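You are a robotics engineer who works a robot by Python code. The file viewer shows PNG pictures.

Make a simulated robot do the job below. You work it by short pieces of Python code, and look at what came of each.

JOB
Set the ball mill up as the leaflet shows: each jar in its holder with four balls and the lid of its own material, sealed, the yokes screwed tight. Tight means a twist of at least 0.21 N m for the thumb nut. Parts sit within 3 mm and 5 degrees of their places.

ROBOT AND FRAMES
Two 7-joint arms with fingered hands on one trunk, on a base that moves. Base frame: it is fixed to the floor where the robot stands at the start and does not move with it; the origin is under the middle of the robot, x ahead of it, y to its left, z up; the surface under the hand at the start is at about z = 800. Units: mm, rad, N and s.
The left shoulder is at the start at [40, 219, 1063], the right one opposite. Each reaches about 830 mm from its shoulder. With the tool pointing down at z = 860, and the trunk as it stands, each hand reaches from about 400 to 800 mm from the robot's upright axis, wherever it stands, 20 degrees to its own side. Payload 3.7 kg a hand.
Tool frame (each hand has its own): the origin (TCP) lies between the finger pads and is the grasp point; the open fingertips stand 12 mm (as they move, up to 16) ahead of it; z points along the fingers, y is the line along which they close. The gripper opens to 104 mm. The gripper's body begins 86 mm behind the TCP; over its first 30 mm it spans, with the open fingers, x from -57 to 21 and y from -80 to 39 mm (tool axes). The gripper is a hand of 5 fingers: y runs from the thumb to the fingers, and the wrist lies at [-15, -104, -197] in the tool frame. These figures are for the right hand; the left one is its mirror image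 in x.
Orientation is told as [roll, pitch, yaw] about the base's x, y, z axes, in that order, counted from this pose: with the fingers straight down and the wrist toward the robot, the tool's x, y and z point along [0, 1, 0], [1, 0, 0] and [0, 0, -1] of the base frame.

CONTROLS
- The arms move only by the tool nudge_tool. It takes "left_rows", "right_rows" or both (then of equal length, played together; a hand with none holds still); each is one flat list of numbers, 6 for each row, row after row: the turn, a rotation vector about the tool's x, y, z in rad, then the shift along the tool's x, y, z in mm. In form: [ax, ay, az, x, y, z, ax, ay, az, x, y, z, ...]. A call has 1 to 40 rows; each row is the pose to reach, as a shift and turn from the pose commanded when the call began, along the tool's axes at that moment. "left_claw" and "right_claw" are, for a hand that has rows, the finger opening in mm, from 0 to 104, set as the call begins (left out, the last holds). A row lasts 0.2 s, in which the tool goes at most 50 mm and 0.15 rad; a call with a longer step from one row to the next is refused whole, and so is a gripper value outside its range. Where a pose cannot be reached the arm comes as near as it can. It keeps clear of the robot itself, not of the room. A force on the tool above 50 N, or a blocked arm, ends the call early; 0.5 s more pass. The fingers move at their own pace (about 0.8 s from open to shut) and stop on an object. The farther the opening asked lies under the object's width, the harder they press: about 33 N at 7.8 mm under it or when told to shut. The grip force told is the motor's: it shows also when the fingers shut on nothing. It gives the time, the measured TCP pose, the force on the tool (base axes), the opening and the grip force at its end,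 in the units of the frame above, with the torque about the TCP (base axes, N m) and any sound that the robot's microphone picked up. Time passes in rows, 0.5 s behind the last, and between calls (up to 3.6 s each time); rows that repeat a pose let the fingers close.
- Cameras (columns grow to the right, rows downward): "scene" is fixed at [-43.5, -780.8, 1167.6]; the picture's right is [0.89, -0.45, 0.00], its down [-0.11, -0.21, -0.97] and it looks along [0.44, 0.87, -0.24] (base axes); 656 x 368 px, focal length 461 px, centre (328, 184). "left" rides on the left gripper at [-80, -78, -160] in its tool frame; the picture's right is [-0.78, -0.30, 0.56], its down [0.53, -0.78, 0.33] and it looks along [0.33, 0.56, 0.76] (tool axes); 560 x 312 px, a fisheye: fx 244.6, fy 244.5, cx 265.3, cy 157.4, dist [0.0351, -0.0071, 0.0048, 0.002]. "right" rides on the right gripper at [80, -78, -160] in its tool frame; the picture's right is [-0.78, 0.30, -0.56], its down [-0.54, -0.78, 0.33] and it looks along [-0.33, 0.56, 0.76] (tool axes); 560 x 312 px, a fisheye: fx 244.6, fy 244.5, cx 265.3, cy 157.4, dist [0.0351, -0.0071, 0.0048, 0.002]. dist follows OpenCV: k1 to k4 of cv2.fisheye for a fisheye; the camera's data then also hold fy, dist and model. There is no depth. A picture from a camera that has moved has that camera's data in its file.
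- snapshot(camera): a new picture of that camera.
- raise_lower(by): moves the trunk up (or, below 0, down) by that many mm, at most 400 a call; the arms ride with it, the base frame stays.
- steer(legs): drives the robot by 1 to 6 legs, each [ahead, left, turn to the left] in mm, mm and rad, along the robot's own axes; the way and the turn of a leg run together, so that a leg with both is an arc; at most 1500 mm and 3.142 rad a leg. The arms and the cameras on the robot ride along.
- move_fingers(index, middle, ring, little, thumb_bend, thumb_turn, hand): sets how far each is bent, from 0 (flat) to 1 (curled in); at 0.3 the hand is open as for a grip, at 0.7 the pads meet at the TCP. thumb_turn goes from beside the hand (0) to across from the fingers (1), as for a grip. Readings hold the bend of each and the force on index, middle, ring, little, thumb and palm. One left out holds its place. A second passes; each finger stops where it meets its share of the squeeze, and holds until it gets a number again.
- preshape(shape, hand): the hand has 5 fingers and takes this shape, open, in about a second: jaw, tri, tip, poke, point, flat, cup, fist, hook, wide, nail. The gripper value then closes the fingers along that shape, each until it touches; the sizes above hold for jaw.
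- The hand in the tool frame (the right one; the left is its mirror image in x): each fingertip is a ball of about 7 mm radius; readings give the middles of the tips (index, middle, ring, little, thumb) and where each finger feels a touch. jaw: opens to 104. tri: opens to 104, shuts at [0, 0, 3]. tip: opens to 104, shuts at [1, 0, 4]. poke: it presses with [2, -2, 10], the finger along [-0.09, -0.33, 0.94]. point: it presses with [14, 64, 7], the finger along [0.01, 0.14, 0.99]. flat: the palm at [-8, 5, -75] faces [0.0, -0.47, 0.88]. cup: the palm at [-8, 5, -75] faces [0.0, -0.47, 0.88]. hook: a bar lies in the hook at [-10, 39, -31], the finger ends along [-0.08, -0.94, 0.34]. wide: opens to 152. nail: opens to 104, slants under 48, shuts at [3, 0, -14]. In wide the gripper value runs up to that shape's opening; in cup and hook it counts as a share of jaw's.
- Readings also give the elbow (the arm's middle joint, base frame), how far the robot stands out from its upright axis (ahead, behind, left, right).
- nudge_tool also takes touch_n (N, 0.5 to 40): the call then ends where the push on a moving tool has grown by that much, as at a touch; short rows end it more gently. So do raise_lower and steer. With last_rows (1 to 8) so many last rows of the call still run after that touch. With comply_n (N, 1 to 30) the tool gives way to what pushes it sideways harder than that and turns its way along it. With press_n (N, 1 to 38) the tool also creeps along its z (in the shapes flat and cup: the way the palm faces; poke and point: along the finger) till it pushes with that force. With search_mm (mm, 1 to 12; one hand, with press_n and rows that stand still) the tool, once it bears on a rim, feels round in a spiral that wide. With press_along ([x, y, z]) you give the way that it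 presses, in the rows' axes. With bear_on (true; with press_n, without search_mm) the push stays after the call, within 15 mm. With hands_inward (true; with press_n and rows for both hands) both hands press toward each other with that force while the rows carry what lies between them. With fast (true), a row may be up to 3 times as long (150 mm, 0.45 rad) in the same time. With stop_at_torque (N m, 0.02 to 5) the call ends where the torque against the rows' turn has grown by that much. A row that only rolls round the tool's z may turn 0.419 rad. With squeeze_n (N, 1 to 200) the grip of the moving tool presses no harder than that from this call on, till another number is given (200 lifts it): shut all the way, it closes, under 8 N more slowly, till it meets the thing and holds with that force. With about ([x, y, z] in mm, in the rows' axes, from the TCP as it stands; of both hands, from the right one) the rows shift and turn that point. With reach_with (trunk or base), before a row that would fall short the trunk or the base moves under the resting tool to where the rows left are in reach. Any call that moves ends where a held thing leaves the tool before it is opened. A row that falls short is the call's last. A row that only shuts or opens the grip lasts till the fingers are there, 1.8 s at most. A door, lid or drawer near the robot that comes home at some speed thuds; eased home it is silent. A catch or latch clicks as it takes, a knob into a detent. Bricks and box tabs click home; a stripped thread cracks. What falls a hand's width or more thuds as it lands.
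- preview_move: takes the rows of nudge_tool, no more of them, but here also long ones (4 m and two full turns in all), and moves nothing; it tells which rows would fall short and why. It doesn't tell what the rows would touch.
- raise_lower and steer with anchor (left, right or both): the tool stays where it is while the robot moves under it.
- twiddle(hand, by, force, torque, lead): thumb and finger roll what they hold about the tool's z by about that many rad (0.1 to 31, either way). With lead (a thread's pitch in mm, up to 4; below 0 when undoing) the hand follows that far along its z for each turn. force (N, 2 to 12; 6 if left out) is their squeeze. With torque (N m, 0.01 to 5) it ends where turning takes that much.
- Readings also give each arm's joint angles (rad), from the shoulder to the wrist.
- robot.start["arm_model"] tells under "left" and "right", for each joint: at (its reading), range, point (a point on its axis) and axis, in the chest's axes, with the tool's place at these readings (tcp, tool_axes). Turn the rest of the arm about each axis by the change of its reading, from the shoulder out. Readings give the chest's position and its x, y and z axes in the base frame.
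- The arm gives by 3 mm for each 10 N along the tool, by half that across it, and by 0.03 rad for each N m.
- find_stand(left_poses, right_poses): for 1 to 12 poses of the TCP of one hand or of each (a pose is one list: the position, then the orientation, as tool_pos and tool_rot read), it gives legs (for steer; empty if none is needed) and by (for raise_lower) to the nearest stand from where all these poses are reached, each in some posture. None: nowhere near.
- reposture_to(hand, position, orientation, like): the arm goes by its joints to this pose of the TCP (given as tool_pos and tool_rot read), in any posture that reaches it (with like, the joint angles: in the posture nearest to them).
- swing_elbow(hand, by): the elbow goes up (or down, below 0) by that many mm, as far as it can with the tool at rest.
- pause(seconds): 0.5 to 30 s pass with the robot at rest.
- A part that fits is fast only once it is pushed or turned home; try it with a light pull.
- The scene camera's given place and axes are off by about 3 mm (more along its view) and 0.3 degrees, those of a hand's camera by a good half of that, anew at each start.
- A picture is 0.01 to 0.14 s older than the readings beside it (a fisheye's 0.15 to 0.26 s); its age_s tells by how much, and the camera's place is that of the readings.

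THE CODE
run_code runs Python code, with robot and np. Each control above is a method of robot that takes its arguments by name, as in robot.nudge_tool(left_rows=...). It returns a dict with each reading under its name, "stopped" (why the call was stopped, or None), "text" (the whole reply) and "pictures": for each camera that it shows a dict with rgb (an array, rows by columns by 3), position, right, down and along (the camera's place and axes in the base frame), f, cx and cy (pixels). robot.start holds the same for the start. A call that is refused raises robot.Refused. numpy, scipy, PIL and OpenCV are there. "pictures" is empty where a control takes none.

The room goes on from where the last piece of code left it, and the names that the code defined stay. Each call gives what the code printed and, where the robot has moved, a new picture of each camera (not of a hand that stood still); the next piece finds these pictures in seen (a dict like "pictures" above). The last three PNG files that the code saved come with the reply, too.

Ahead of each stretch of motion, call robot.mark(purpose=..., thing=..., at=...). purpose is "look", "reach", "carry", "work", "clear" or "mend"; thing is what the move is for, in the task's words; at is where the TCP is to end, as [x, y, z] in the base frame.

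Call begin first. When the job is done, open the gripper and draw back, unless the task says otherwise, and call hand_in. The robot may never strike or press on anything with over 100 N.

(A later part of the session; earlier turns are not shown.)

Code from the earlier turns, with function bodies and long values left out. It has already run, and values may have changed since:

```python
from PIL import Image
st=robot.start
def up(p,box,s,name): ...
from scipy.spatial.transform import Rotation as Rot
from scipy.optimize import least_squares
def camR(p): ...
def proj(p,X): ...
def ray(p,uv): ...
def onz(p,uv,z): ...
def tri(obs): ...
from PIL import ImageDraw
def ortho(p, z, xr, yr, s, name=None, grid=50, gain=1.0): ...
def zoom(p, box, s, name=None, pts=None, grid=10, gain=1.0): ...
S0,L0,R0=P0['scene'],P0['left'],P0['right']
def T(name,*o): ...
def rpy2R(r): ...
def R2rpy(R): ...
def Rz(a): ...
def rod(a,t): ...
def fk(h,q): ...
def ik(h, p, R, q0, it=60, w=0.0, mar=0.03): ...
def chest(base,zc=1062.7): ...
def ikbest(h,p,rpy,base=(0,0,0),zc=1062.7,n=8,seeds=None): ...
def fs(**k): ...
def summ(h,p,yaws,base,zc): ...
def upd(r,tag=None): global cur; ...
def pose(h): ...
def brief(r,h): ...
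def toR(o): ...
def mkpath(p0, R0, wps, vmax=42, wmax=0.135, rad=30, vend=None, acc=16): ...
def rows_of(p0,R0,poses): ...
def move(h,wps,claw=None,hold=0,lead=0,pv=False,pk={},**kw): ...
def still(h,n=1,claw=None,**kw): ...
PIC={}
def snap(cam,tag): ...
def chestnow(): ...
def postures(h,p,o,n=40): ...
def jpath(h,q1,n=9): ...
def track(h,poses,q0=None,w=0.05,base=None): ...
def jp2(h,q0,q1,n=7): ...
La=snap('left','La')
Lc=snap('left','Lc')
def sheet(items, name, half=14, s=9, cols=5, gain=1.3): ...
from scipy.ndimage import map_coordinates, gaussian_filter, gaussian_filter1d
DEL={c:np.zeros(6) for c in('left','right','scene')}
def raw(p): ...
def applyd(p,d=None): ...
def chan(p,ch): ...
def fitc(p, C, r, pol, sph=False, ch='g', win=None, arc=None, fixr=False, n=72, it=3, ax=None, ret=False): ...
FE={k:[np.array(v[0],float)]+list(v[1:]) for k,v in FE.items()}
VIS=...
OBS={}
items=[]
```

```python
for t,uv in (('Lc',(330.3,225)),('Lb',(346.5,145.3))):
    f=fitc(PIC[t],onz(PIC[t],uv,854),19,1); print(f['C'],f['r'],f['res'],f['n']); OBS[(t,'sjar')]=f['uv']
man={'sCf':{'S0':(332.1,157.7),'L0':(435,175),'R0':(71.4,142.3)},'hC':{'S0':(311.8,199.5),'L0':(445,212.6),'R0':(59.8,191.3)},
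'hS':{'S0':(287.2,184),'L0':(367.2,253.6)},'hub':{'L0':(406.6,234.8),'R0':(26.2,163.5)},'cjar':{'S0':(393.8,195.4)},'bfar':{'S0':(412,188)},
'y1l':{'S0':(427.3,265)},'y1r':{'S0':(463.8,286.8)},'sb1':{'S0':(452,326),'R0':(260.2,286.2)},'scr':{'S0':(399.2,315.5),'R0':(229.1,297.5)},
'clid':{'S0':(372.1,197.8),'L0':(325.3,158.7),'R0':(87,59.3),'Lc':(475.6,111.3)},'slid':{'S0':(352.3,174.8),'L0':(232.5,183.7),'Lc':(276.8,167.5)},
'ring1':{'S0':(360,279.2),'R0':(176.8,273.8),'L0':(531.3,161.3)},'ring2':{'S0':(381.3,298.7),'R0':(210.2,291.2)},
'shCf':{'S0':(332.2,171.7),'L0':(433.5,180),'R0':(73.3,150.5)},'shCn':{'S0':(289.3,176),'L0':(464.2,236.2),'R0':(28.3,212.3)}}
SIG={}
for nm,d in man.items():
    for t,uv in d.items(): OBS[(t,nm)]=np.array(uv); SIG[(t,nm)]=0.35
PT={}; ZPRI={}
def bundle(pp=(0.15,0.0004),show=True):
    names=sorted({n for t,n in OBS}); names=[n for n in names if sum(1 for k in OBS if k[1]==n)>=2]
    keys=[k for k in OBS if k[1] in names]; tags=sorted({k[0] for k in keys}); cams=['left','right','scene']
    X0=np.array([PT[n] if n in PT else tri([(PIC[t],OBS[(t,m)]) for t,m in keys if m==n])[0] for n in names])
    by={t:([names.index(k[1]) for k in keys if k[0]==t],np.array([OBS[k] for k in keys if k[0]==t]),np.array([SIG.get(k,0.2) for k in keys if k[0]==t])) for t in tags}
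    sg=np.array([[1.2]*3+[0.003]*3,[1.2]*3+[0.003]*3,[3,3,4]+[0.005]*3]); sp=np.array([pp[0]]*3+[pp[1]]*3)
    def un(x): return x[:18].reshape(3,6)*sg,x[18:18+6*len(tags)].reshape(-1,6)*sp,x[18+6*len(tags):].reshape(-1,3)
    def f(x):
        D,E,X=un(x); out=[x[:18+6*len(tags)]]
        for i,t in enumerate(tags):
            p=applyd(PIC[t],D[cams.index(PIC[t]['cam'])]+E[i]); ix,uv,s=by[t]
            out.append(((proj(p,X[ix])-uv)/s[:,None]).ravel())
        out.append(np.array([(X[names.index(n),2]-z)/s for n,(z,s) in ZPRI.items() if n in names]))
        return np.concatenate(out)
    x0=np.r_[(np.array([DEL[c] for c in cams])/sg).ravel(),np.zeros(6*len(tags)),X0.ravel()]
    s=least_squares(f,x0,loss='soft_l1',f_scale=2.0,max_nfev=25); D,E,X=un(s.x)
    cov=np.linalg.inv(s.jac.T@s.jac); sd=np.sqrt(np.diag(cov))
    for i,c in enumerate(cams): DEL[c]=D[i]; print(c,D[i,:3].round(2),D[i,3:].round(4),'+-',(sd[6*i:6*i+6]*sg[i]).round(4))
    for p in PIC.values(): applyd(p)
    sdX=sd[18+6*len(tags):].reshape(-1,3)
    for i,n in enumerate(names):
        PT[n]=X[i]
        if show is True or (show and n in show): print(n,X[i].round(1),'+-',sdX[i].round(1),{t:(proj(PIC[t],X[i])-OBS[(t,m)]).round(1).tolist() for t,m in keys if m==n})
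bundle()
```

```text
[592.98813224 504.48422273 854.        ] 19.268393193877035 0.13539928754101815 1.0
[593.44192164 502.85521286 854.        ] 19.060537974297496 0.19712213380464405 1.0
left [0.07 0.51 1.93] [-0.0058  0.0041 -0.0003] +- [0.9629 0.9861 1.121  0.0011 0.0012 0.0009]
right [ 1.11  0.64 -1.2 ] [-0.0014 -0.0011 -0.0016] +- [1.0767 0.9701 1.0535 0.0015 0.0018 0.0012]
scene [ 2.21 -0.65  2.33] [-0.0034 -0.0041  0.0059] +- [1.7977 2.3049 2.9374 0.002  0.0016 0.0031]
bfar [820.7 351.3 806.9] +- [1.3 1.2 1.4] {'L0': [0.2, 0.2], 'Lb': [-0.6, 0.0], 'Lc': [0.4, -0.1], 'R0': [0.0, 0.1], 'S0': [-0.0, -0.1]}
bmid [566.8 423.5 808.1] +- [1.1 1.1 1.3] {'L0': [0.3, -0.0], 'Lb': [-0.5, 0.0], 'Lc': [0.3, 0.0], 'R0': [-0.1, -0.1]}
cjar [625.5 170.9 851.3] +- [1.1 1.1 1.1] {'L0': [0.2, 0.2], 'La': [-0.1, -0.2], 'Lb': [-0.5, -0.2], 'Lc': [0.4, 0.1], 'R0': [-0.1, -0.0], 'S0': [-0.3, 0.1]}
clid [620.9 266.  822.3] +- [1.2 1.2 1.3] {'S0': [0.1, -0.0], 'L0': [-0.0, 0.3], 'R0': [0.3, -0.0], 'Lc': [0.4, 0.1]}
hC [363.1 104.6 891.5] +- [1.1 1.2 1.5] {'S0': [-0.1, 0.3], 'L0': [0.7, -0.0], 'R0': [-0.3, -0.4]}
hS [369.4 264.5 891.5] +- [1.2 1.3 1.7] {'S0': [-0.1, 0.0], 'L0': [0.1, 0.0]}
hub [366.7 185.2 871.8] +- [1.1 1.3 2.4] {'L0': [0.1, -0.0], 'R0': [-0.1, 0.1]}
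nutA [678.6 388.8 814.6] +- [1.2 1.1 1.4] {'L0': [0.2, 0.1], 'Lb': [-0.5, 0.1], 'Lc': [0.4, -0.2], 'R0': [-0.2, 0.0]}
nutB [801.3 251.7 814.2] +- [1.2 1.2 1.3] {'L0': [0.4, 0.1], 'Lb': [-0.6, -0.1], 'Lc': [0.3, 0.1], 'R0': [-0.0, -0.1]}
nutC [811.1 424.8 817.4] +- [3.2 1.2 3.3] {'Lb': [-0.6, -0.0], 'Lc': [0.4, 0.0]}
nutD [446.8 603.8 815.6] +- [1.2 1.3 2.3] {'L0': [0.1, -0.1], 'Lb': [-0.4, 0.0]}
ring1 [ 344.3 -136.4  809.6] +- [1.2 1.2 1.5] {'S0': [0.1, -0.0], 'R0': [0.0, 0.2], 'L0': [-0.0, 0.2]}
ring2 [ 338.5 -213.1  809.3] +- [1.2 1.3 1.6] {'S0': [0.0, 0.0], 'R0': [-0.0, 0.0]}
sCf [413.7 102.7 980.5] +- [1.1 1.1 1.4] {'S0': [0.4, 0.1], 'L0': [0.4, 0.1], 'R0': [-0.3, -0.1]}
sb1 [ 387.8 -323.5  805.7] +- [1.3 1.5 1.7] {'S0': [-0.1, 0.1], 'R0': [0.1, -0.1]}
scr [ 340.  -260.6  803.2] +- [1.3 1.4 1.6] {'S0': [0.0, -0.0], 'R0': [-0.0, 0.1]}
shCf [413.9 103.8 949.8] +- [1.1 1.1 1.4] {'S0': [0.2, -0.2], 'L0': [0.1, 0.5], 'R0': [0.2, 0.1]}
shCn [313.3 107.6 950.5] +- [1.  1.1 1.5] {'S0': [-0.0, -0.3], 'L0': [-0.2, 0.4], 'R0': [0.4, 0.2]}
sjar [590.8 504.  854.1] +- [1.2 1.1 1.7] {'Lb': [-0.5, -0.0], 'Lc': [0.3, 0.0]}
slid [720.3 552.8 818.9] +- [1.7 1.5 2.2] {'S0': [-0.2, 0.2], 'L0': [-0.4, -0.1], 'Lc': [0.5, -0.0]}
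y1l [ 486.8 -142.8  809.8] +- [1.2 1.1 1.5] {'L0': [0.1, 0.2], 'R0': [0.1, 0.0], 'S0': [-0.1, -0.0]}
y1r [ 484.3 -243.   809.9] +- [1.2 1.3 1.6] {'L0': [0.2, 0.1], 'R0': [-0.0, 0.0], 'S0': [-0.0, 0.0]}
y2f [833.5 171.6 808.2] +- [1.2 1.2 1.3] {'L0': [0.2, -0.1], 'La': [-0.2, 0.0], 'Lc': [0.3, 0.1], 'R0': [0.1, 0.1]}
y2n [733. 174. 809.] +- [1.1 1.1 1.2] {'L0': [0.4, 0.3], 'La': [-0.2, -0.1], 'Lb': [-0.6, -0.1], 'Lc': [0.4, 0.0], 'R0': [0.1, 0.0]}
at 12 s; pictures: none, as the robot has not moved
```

```python
a=seen['left']; print(a['position'],a['along'],a['age_s']); print(Lc['p0'],Lc['R0'][2],Lc['age_s'])
for i in range(2):
    q=robot.snapshot(camera='left'); a=q['pictures']['left']; print(a['position'],a['along'],a['age_s'],np.abs(a['rgb'].astype(int)-Lc['rgb']).mean(),q.get('left_tool_pos'),q.get('left_tool_rot'))
bundle(pp=(0.4,0.002))
def circ(C,r,n=36): 
    a=np.linspace(0,2*np.pi,n,endpoint=False); return np.array(C,float)+np.c_[r*np.cos(a),r*np.sin(a),0*a]
def jarpts(x,y,zb): return np.vstack([circ((x,y,zb),28),circ((x,y,zb+45),28),circ((x,y,zb+53),23),circ((x,y,zb+53),19)])
J=jarpts(*PT['sjar'][:2],800); K=jarpts(*PT['cjar'][:2],800)
sheet([('Lc',PT['sjar']-[0,0,20],'',J,35),('Lb',PT['sjar']-[0,0,20],'',J,30),('L0',PT['sjar']-[0,0,20],'',J,20),('La',PT['cjar']-[0,0,20],'',K,36),('Lc',PT['cjar']-[0,0,20],'',K,35),('S0',PT['cjar']-[0,0,20],'',K,20)],'a.png',half=25,s=9,cols=3)
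```

```text
[ 523.5  429.4 1136.1] [ 0.5549  0.3304 -0.7634] 0.183
[ 523.5  429.4 1136.1] [ 0.55496043  0.33041575 -0.76344244] 0.183
[ 523.5  429.4 1136.1] [ 0.5549  0.3304 -0.7634] 0.183 2.6976285866910867 None None
[ 523.5  429.4 1136.1] [ 0.5549  0.3304 -0.7634] 0.183 1.9616548382173382 None None
left [0.16 0.24 1.66] [-0.0021  0.0013 -0.0003] +- [0.9924 1.0013 1.1312 0.0021 0.002  0.0017]
right [ 0.94  0.51 -1.4 ] [-0.0002  0.0001  0.0005] +- [1.0701 0.9775 1.0929 0.0021 0.0022 0.002 ]
scene [ 1.34 -0.02  2.45] [-0.0016 -0.0022  0.0053] +- [1.9648 2.3599 3.0535 0.0026 0.0024 0.0036]
bfar [822.1 350.8 808.8] +- [1.7 1.4 1.7] {'L0': [0.5, 0.5], 'Lb': [-0.6, -0.0], 'Lc': [0.4, -0.3], 'R0': [0.1, 0.0], 'S0': [-0.1, 0.0]}
bmid [568.4 423.3 809.3] +- [1.3 1.3 1.6] {'L0': [0.6, 0.3], 'Lb': [-0.5, -0.1], 'Lc': [0.4, -0.2], 'R0': [-0.0, -0.1]}
cjar [626.6 170.9 852.4] +- [1.3 1.2 1.4] {'L0': [0.5, 0.6], 'La': [-0.3, -0.1], 'Lb': [-0.6, -0.3], 'Lc': [0.4, -0.3], 'R0': [-0.0, -0.0], 'S0': [-0.4, 0.3]}
clid [622.2 265.9 823.6] +- [1.4 1.3 1.6] {'S0': [-0.1, 0.1], 'L0': [0.2, 0.7], 'R0': [0.3, -0.0], 'Lc': [0.5, -0.2]}
hC [364.  104.9 892.3] +- [1.2 1.2 1.7] {'S0': [-0.3, 0.4], 'L0': [1.0, 0.5], 'R0': [-0.3, -0.4]}
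hS [370.5 264.6 892.5] +- [1.3 1.4 1.9] {'S0': [-0.2, 0.1], 'L0': [0.3, 0.5]}
hub [367.8 185.4 872.7] +- [1.3 1.4 2.5] {'L0': [0.3, 0.5], 'R0': [-0.1, 0.1]}
nutA [680.1 388.5 816.1] +- [1.4 1.3 1.6] {'L0': [0.5, 0.5], 'Lb': [-0.5, 0.0], 'Lc': [0.4, -0.5], 'R0': [-0.1, 0.0]}
nutB [802.5 251.3 816. ] +- [1.6 1.3 1.7] {'L0': [0.7, 0.5], 'Lb': [-0.6, -0.2], 'Lc': [0.3, -0.2], 'R0': [0.1, -0.1]}
nutC [813.8 424.2 818.2] +- [3.6 1.5 3.6] {'Lb': [-0.6, -0.0], 'Lc': [0.4, -0.3]}
nutD [448.3 603.2 817.5] +- [1.4 1.7 2.8] {'L0': [0.3, 0.3], 'Lb': [-0.2, 0.0]}
ring1 [ 345.1 -135.8  809.9] +- [1.3 1.3 1.6] {'S0': [-0.1, 0.1], 'R0': [0.0, 0.2], 'L0': [0.3, 0.7]}
ring2 [ 339.2 -212.5  809.5] +- [1.4 1.5 1.7] {'S0': [-0.2, 0.1], 'R0': [-0.0, 0.1]}
sCf [414.4 102.9 981.4] +- [1.1 1.1 1.5] {'S0': [0.2, 0.3], 'L0': [0.7, 0.7], 'R0': [-0.3, -0.1]}
sb1 [ 388.4 -323.1  805.8] +- [1.5 1.6 1.8] {'S0': [-0.4, 0.2], 'R0': [0.2, -0.0]}
scr [ 340.6 -260.   803.3] +- [1.4 1.5 1.7] {'S0': [-0.2, 0.2], 'R0': [-0.0, 0.1]}
shCf [414.7 104.  950.6] +- [1.2 1.1 1.5] {'S0': [0.0, -0.1], 'L0': [0.4, 1.0], 'R0': [0.2, 0.1]}
shCn [314.2 108.  951.2] +- [1.1 1.2 1.6] {'S0': [-0.1, -0.2], 'L0': [0.1, 0.9], 'R0': [0.3, 0.2]}
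sjar [592.6 503.8 854.5] +- [1.4 1.3 1.9] {'Lb': [-0.4, -0.0], 'Lc': [0.4, -0.3]}
slid [721.8 552.  820.9] +- [2.  1.9 2.5] {'S0': [-0.3, 0.3], 'L0': [-0.0, 0.2], 'Lc': [0.5, -0.3]}
y1l [ 487.6 -142.5  810.3] +- [1.3 1.3 1.7] {'L0': [0.4, 0.7], 'R0': [0.1, 0.1], 'S0': [-0.3, 0.2]}
y1r [ 484.9 -242.7  810.2] +- [1.4 1.4 1.7] {'L0': [0.5, 0.5], 'R0': [-0.0, 0.1], 'S0': [-0.3, 0.2]}
y2f [834.3 171.3 810.4] +- [1.6 1.3 1.7] {'L0': [0.5, 0.3], 'La': [-0.3, 0.1], 'Lc': [0.4, -0.2], 'R0': [0.1, -0.0]}
y2n [734.2 173.9 810.7] +- [1.4 1.3 1.6] {'L0': [0.7, 0.7], 'La': [-0.4, -0.1], 'Lb': [-0.6, -0.1], 'Lc': [0.4, -0.3], 'R0': [0.1, -0.0]}
at 12 s; pictures: a.png
```

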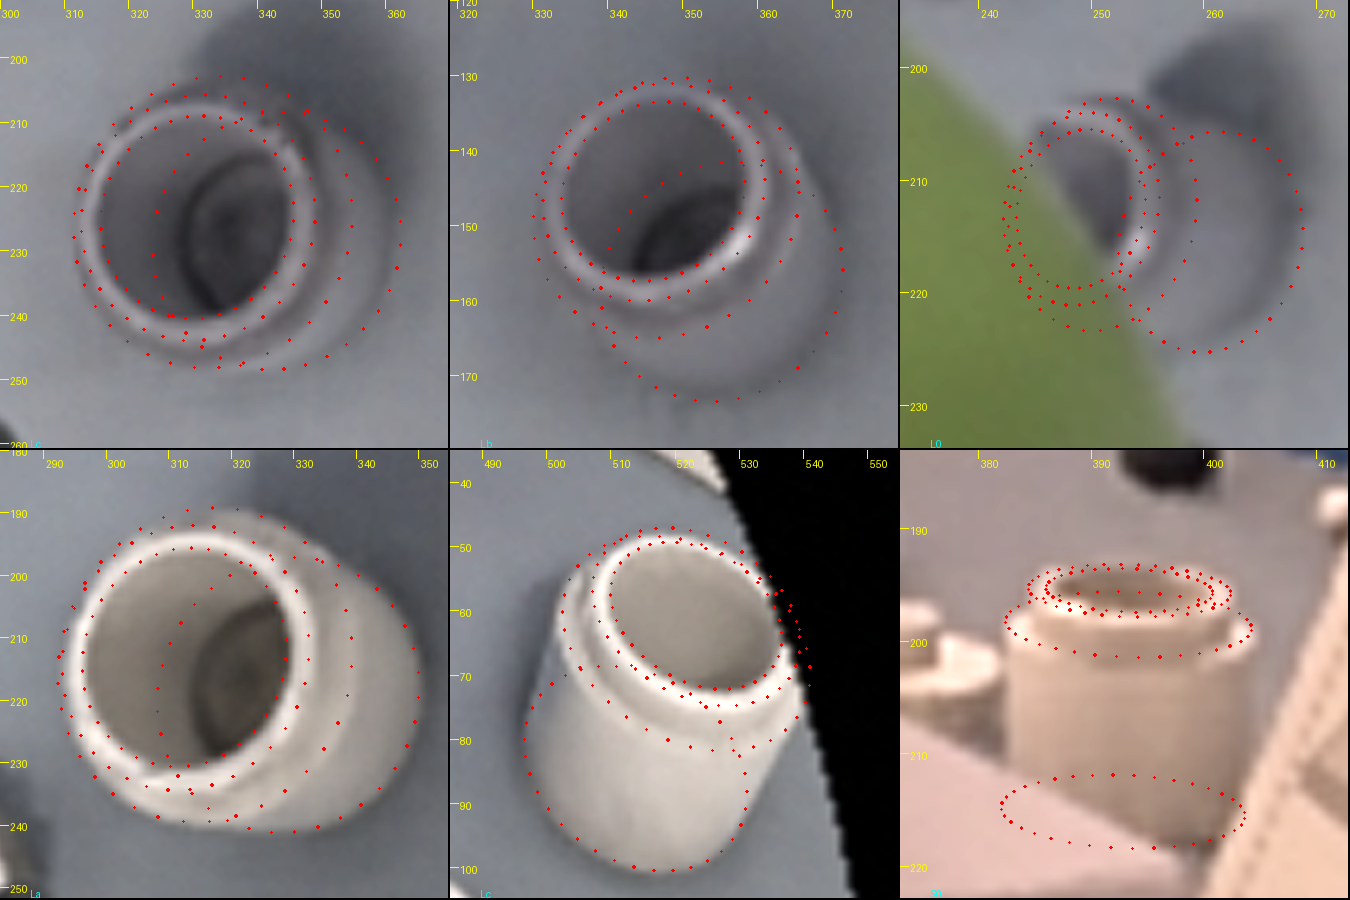

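```python
robot.mark(purpose='reach',thing='steel jar',at=[593,504,836])
r=move('left',[((593,504,890),0.0),((592.6,503.8,836),0.0)])
r=still('left',1,claw=40,squeeze_n=28)
print(r['left_fingertips'])
```

```text
t 13.9 stop None | left [591.7, 499.5, 836.6] [0.001, -0.003, 0.002] F [0.6, -0.8, -0.2] T [0.01, 0.0, -0.03] w 86.6 g 0.1
   ff [0.0, 0.1, 0.1, 0.1, 0.1, 0.0] q [1.052, 1.04, -0.785, 1.145, 1.218, -1.103, -0.037] elb [196.4, 485.4, 990.4] chest [1.9, 1.0, 1062.6]
   >> left joints allow a turn about the tool's z of: [0.698, -1.92]
   err [-0.9 -4.3  0.6] [ 0.001 -0.003  0.002] 6 rows
t 15.4 stop None | left [591.6, 499.6, 837.0] [0.001, -0.003, 0.002] F [-1.1, 0.0, -0.2] T [0.02, -0.04, 0.02] w 39.5 g 0.0
   ff [0.0, 0.2, 0.0, 0.1, 0.0, 0.0] q [1.052, 1.04, -0.785, 1.145, 1.218, -1.105, -0.035] elb [196.4, 485.4, 990.4] chest [1.8, 1.0, 1062.6]
   >> left_mean force: [-0.15, 0.05, -0.05] / right_mean force: [0.18, -0.08, -0.07] / left joints allow a turn about the tool's z of: [0.698, -1.92]
[[-9.8, 25.8, 3.6], [9.2, 25.6, 3.4], [25.3, -7.0, -56.3], [35.7, -8.2, -62.0], [0.8, -27.5, 2.7]]
at 15 s; pictures: scene, left
```

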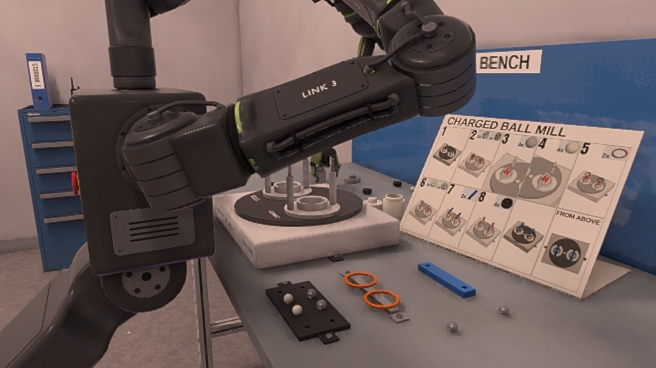

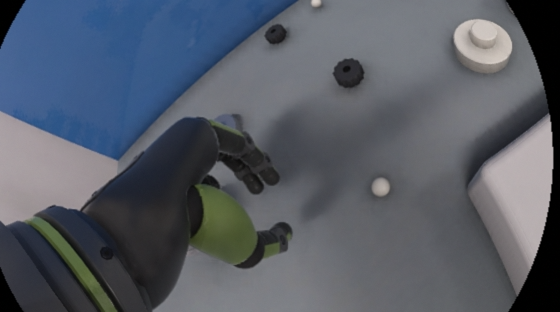

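```python
Ld=applyd(snap('left','Ld')); S1=applyd(snap('scene','S1')); R1=applyd(snap('right','R1'))
zoom(Ld,(150,90,420,312),5,'a.png',gain=1.5,pts=J)
a=zoom(S1,(250,130,420,230),7,gain=1.4); b=zoom(S0,(250,130,420,230),7,gain=1.4)
im=Image.new('RGB',(a.width,a.height*2)); im.paste(a,(0,0)); im.paste(b,(0,a.height)); im.save('b.png')
zoom(R1,(0,0,200,120),7,'c.png')
```

```text
at 15 s; pictures: a.png, b.png, c.png
```

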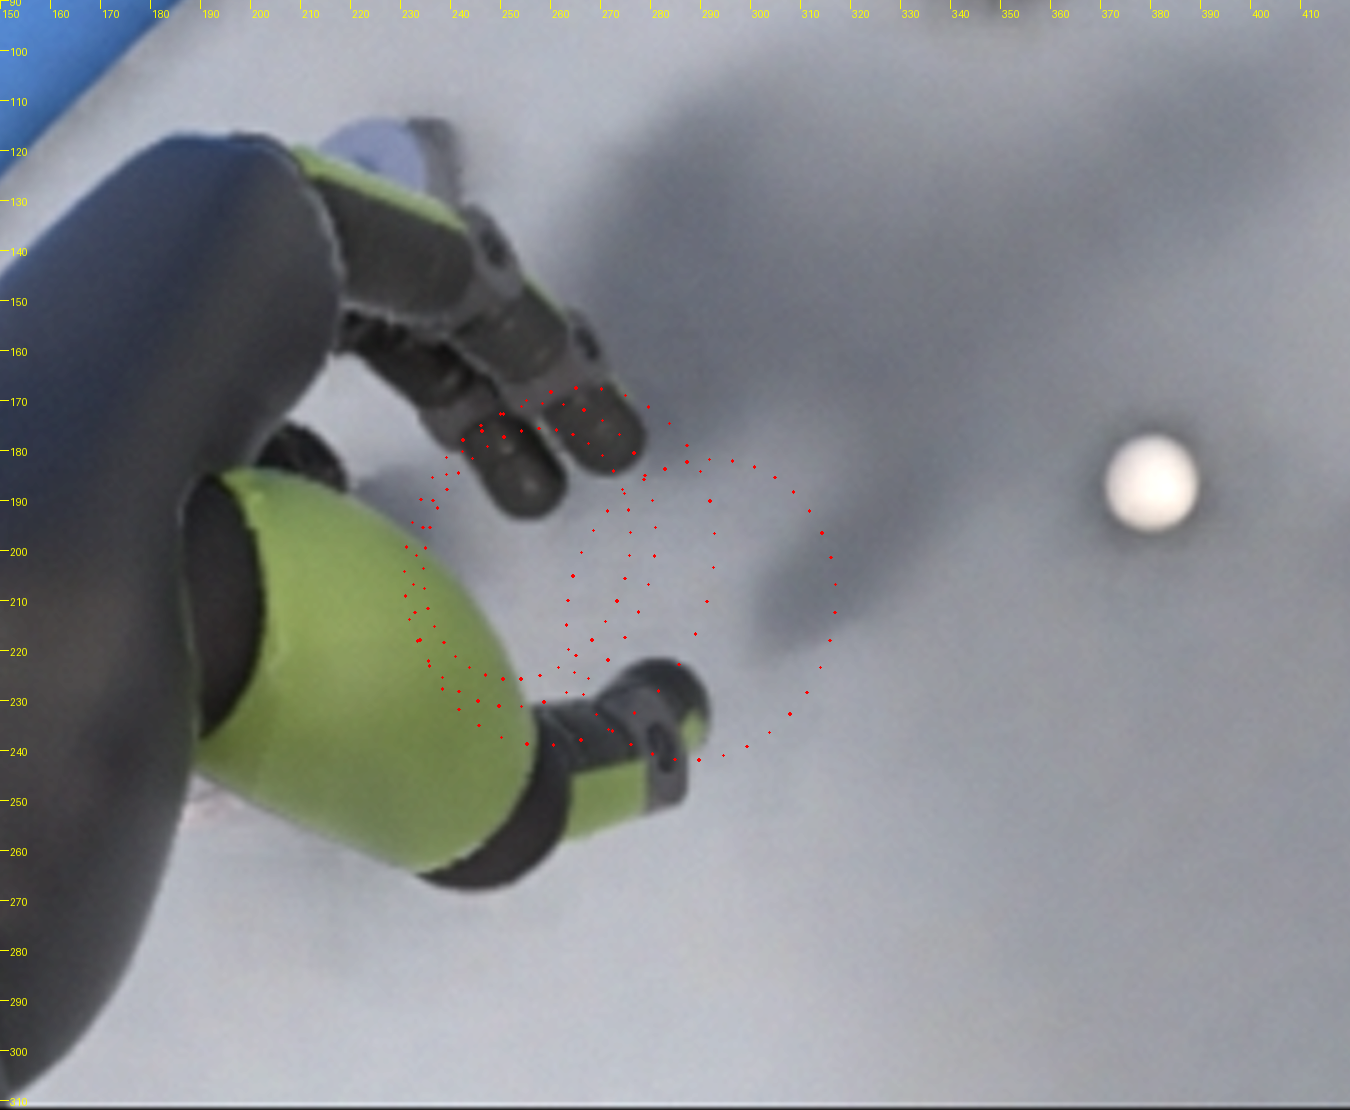

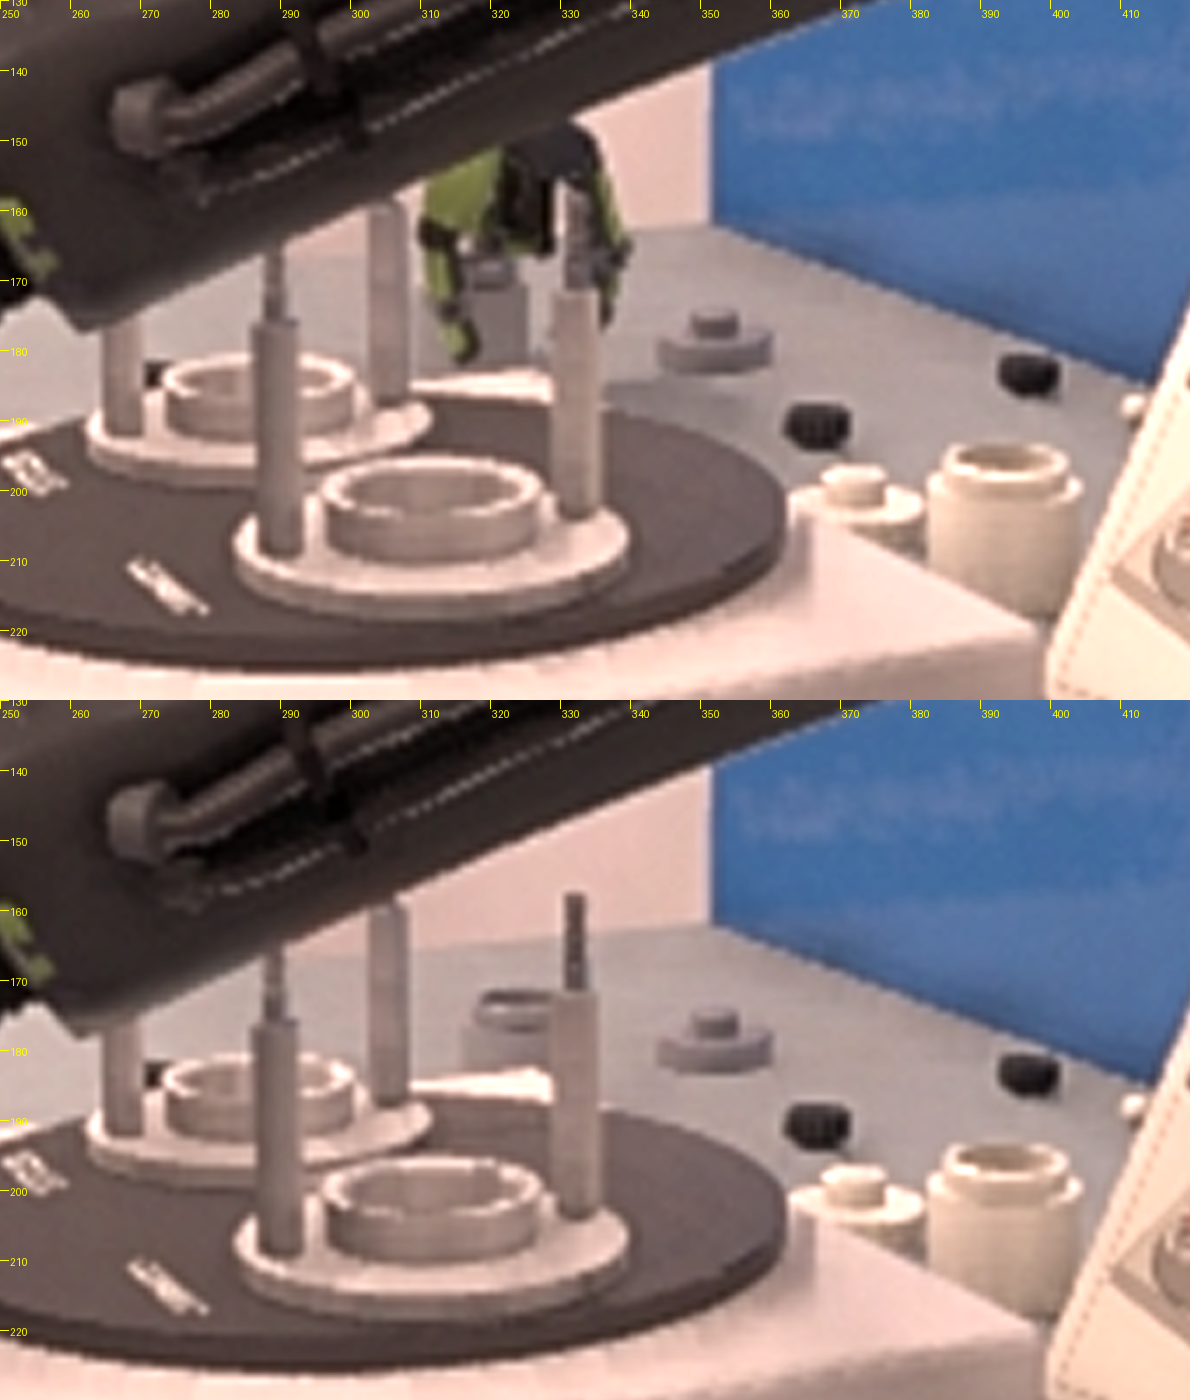

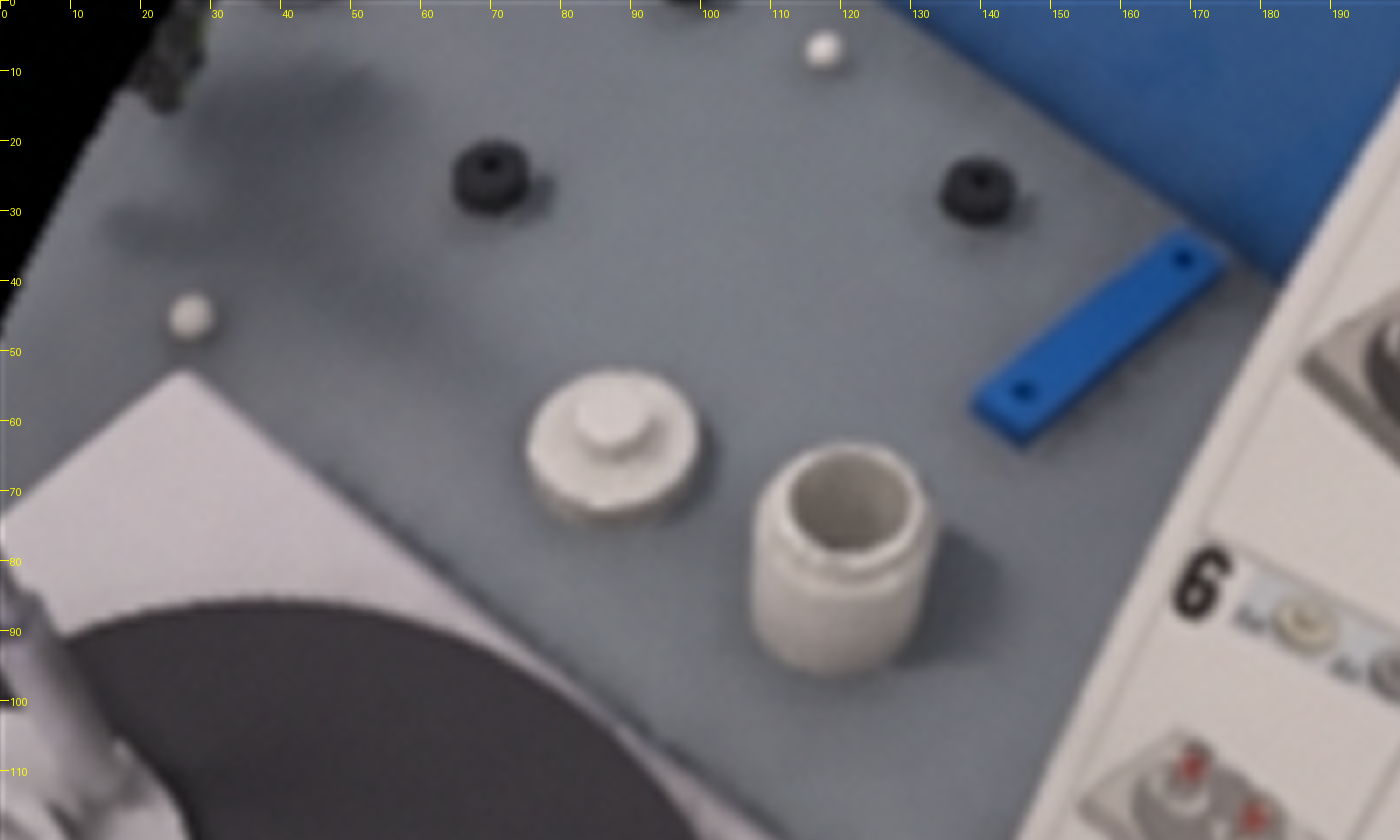

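```python
def tipsW(p): return p['tp']+p['tips']@p['tR'].T
def sphpts(p,C,r,n=20):
    d=C-p['position'];d/=np.linalg.norm(d);e1=np.cross(d,[0,1.,0.01]);e1/=np.linalg.norm(e1);e2=np.cross(d,e1)
    a=np.linspace(0,2*np.pi,n,endpoint=False);return np.vstack([C+r*(np.cos(a)[:,None]*e1+np.sin(a)[:,None]*e2),C])
def tippts(p,src=None): return np.vstack([sphpts(p,c,7) for c in tipsW(src or p)])
zoom(Ld,(170,140,320,280),7,'a.png',gain=1.6,pts=tippts(Ld))
zoom(S1,(300,145,345,195),22,'b.png',gain=1.6,pts=tippts(S1,Ld))
print(Ld['tR'].T@(Ld['p0']-Ld['tp']), r['text'])
```

```text
[ -79.3863711   -76.37950135 -160.10932471] time_s: 15.4
left_tool_pos: [591.6, 499.6, 837.0]
left_tool_rot: [0.001, -0.003, 0.002]
left_wrist_force: [-1.1, 0.0, -0.2]
left_mean force: [-0.15, 0.05, -0.05]
left_torque: [0.02, -0.04, 0.02]
left_width: 39.5
left_gripper_force: 0.0
left_shape: tri
left_bend: [0.55, 0.55, 0.95, 0.97, 0.55, 1.0]
left_finger forces: [0.0, 0.2, 0.0, 0.1, 0.0, 0.0]
left_fingertips: [[-9.8, 25.8, 3.6], [9.2, 25.6, 3.4], [25.3, -7.0, -56.3], [35.7, -8.2, -62.0], [0.8, -27.5, 2.7]]
left_joint angles: [1.052, 1.04, -0.785, 1.145, 1.218, -1.105, -0.035]
left_elbow: [196.4, 485.4, 990.4]
right_tool_pos: [417.6, -88.5, 1128.8]
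right_tool_rot: [-0.001, 0.001, 0.001]
right_wrist_force: [0.5, -0.4, -0.1]
right_mean force: [0.18, -0.08, -0.07]
right_torque: [-0.01, 0.02, 0.02]
right_width: 103.4
right_gripper_force: 0.0
right_shape: jaw
right_bend: [0.3, 0.3, 0.3, 0.3, 0.3, 0.97]
right_finger forces: [0.0, 0.0, 0.1, 0.1, 0.0, 0.1]
right_fingertips: [[6.0, 57.9, 2.3], [-11.4, 59.1, 4.3], [-28.7, 58.4, -0.3], [-42.6, 56.7, -19.5], [1.1, -58.5, 2.1]]
right_joint angles: [1.918, 0.494, -1.038, 1.874, -1.724, 2.011, -1.866]
right_elbow: [306.1, -353.6, 1173.6]
left joints allow a turn about the tool's z of: [0.698, -1.92]
trunk travel left (down, up): [-300.0, 171.0]
robot x, y, heading: [2.3, 0.5, 0.003]
stands out: [655.0, 398.0, 567.0, 425.0]
chest position: [1.8, 1.0, 1062.6]
chest axes: [[1.0, 0.0, -0.0018], [0.0, 1.0, -0.0015], [0.0018, 0.0015, 1.0]]
at 15 s; pictures: a.png, b.png
```

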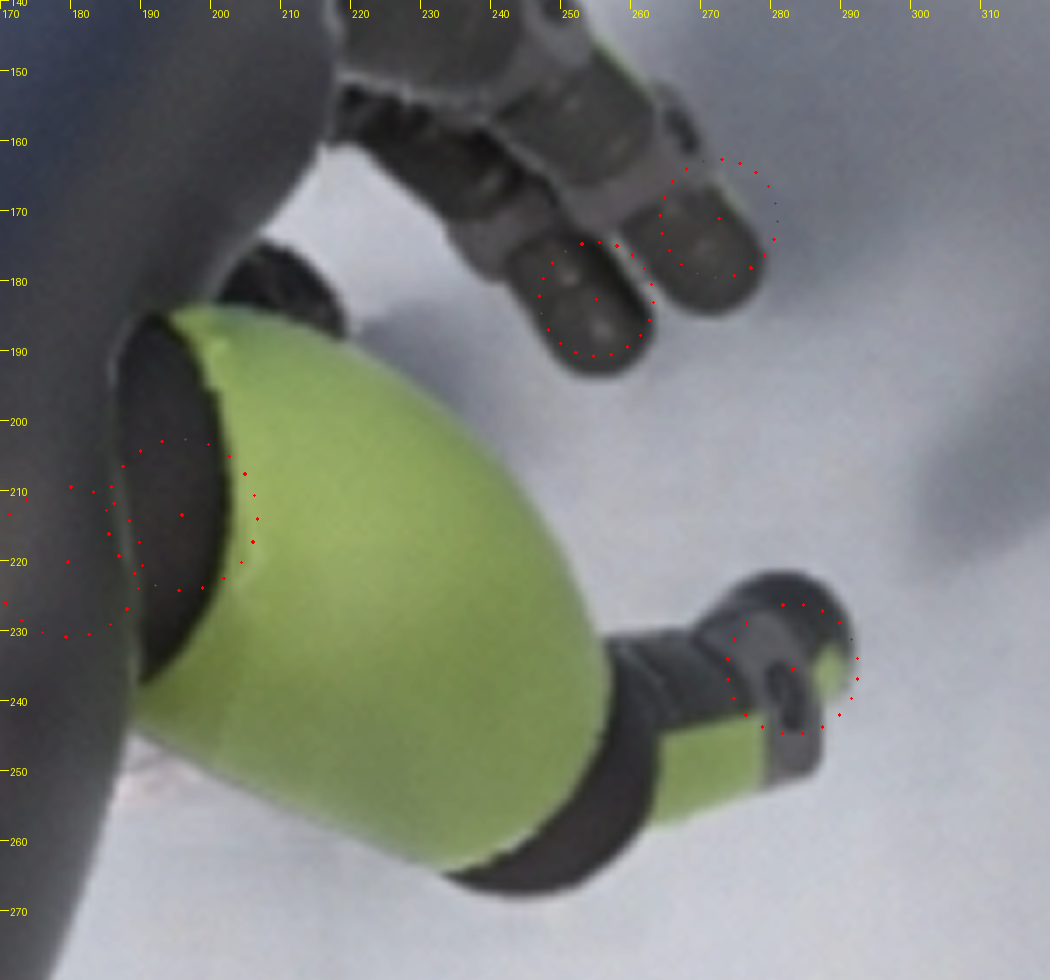

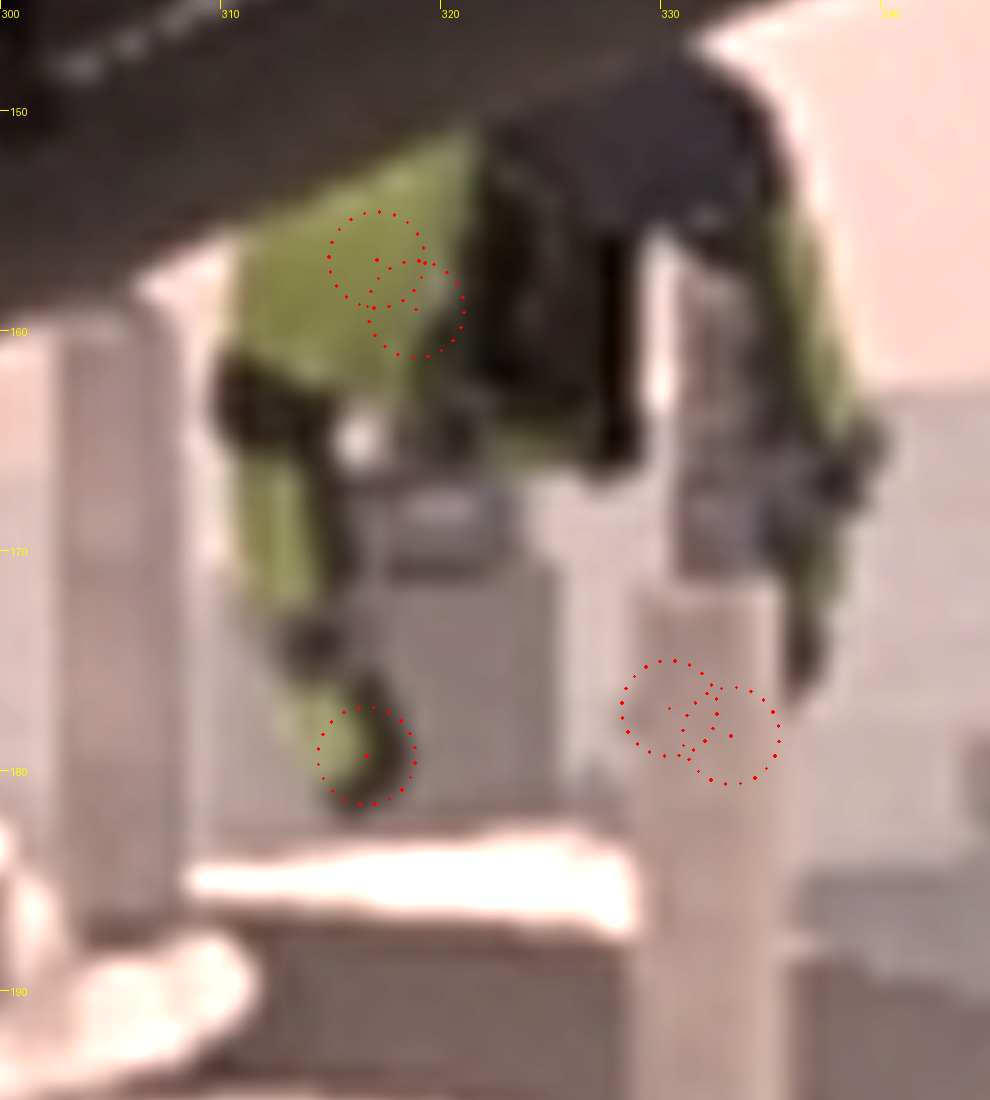

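```python
L0['tips']=np.array(st['left_fingertips']);R0['tips']=np.array(st['right_fingertips'])
ims=[zoom(p,(215,115,325,295),4.3,gain=1.6,pts=tippts(p)) for p in (L0,Lc,Ld)]
im=Image.new('RGB',(ims[0].width*3,ims[0].height))
for i,a in enumerate(ims): im.paste(a,(i*a.width,0))
im.save('a.png')
for xy in [(600,570),(610,585),(615,600)]: print(xy,proj(S1,jarpts(*xy,800))[:,0].max().round(1),proj(S1,jarpts(*xy,800))[:,1].min().round(1),proj(S1,jarpts(*xy,800))[:,1].max().round(1))
zoom(Ld,(140,150,300,290),7,'b.png',gain=1.6,pts=jarpts(605,575,800))
```

```text
(600, 570) 325.9 167.0 186.0
(610, 585) 326.6 165.9 184.7
(615, 600) 325.9 165.0 183.6
at 15 s; pictures: a.png, b.png
```

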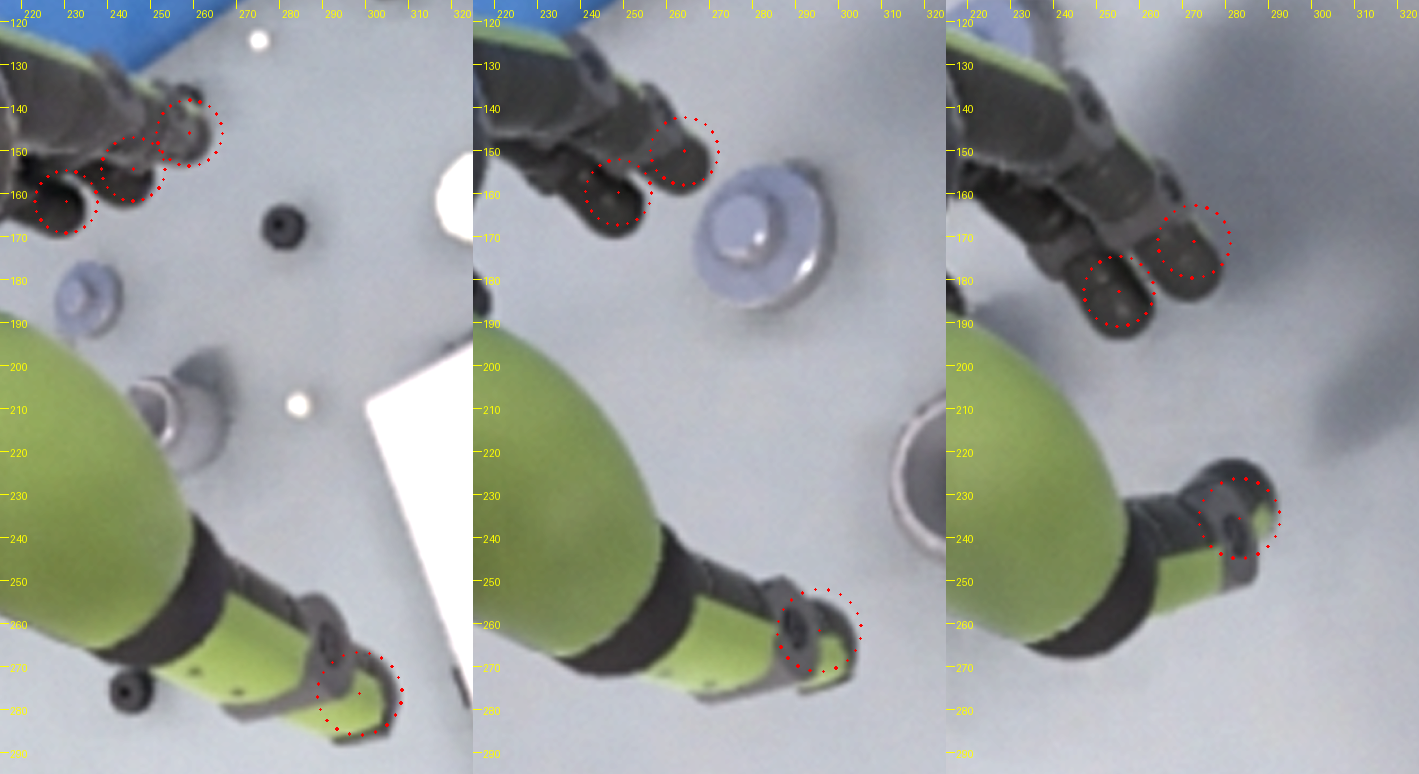

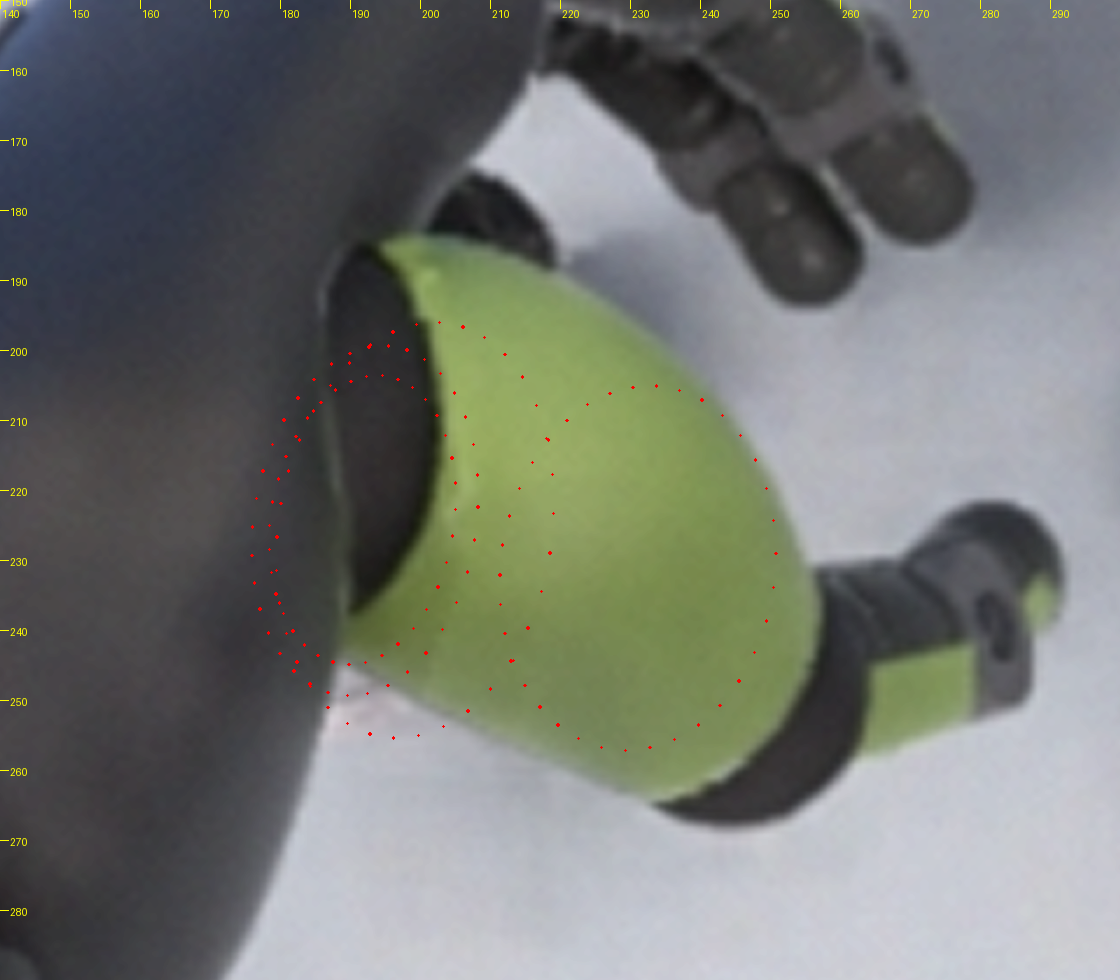

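```python
robot.mark(purpose='mend',thing='steel jar',at=[608,583,895])
r=move('left',[((594,505,895),None),((608,583,895),0.15)],claw=84)
Le=applyd(snap('left','Le'))
zoom(Le,(230,150,380,280),8,'a.png',gain=1.5)
```

```text
t 17.1 stop None | left [607.2, 588.3, 892.6] [0.003, 0.001, 0.144] F [0.5, -0.7, 1.0] T [0.04, -0.01, 0.01] w 83.7 g 0.0
   ff [0.0, 0.1, 0.1, 0.0, 0.0, 0.0] q [1.337, 0.922, -0.761, 0.675, 1.131, -1.196, -0.248] elb [240.7, 463.8, 1029.7] chest [2.0, 1.1, 1062.6]
   >> left joints allow a turn about the tool's z of: [0.175, -1.396]
   err [-0.8  5.3 -2.4] [ 0.003  0.001 -0.006] 6 rows
at 17 s; pictures: scene, left, a.png
```

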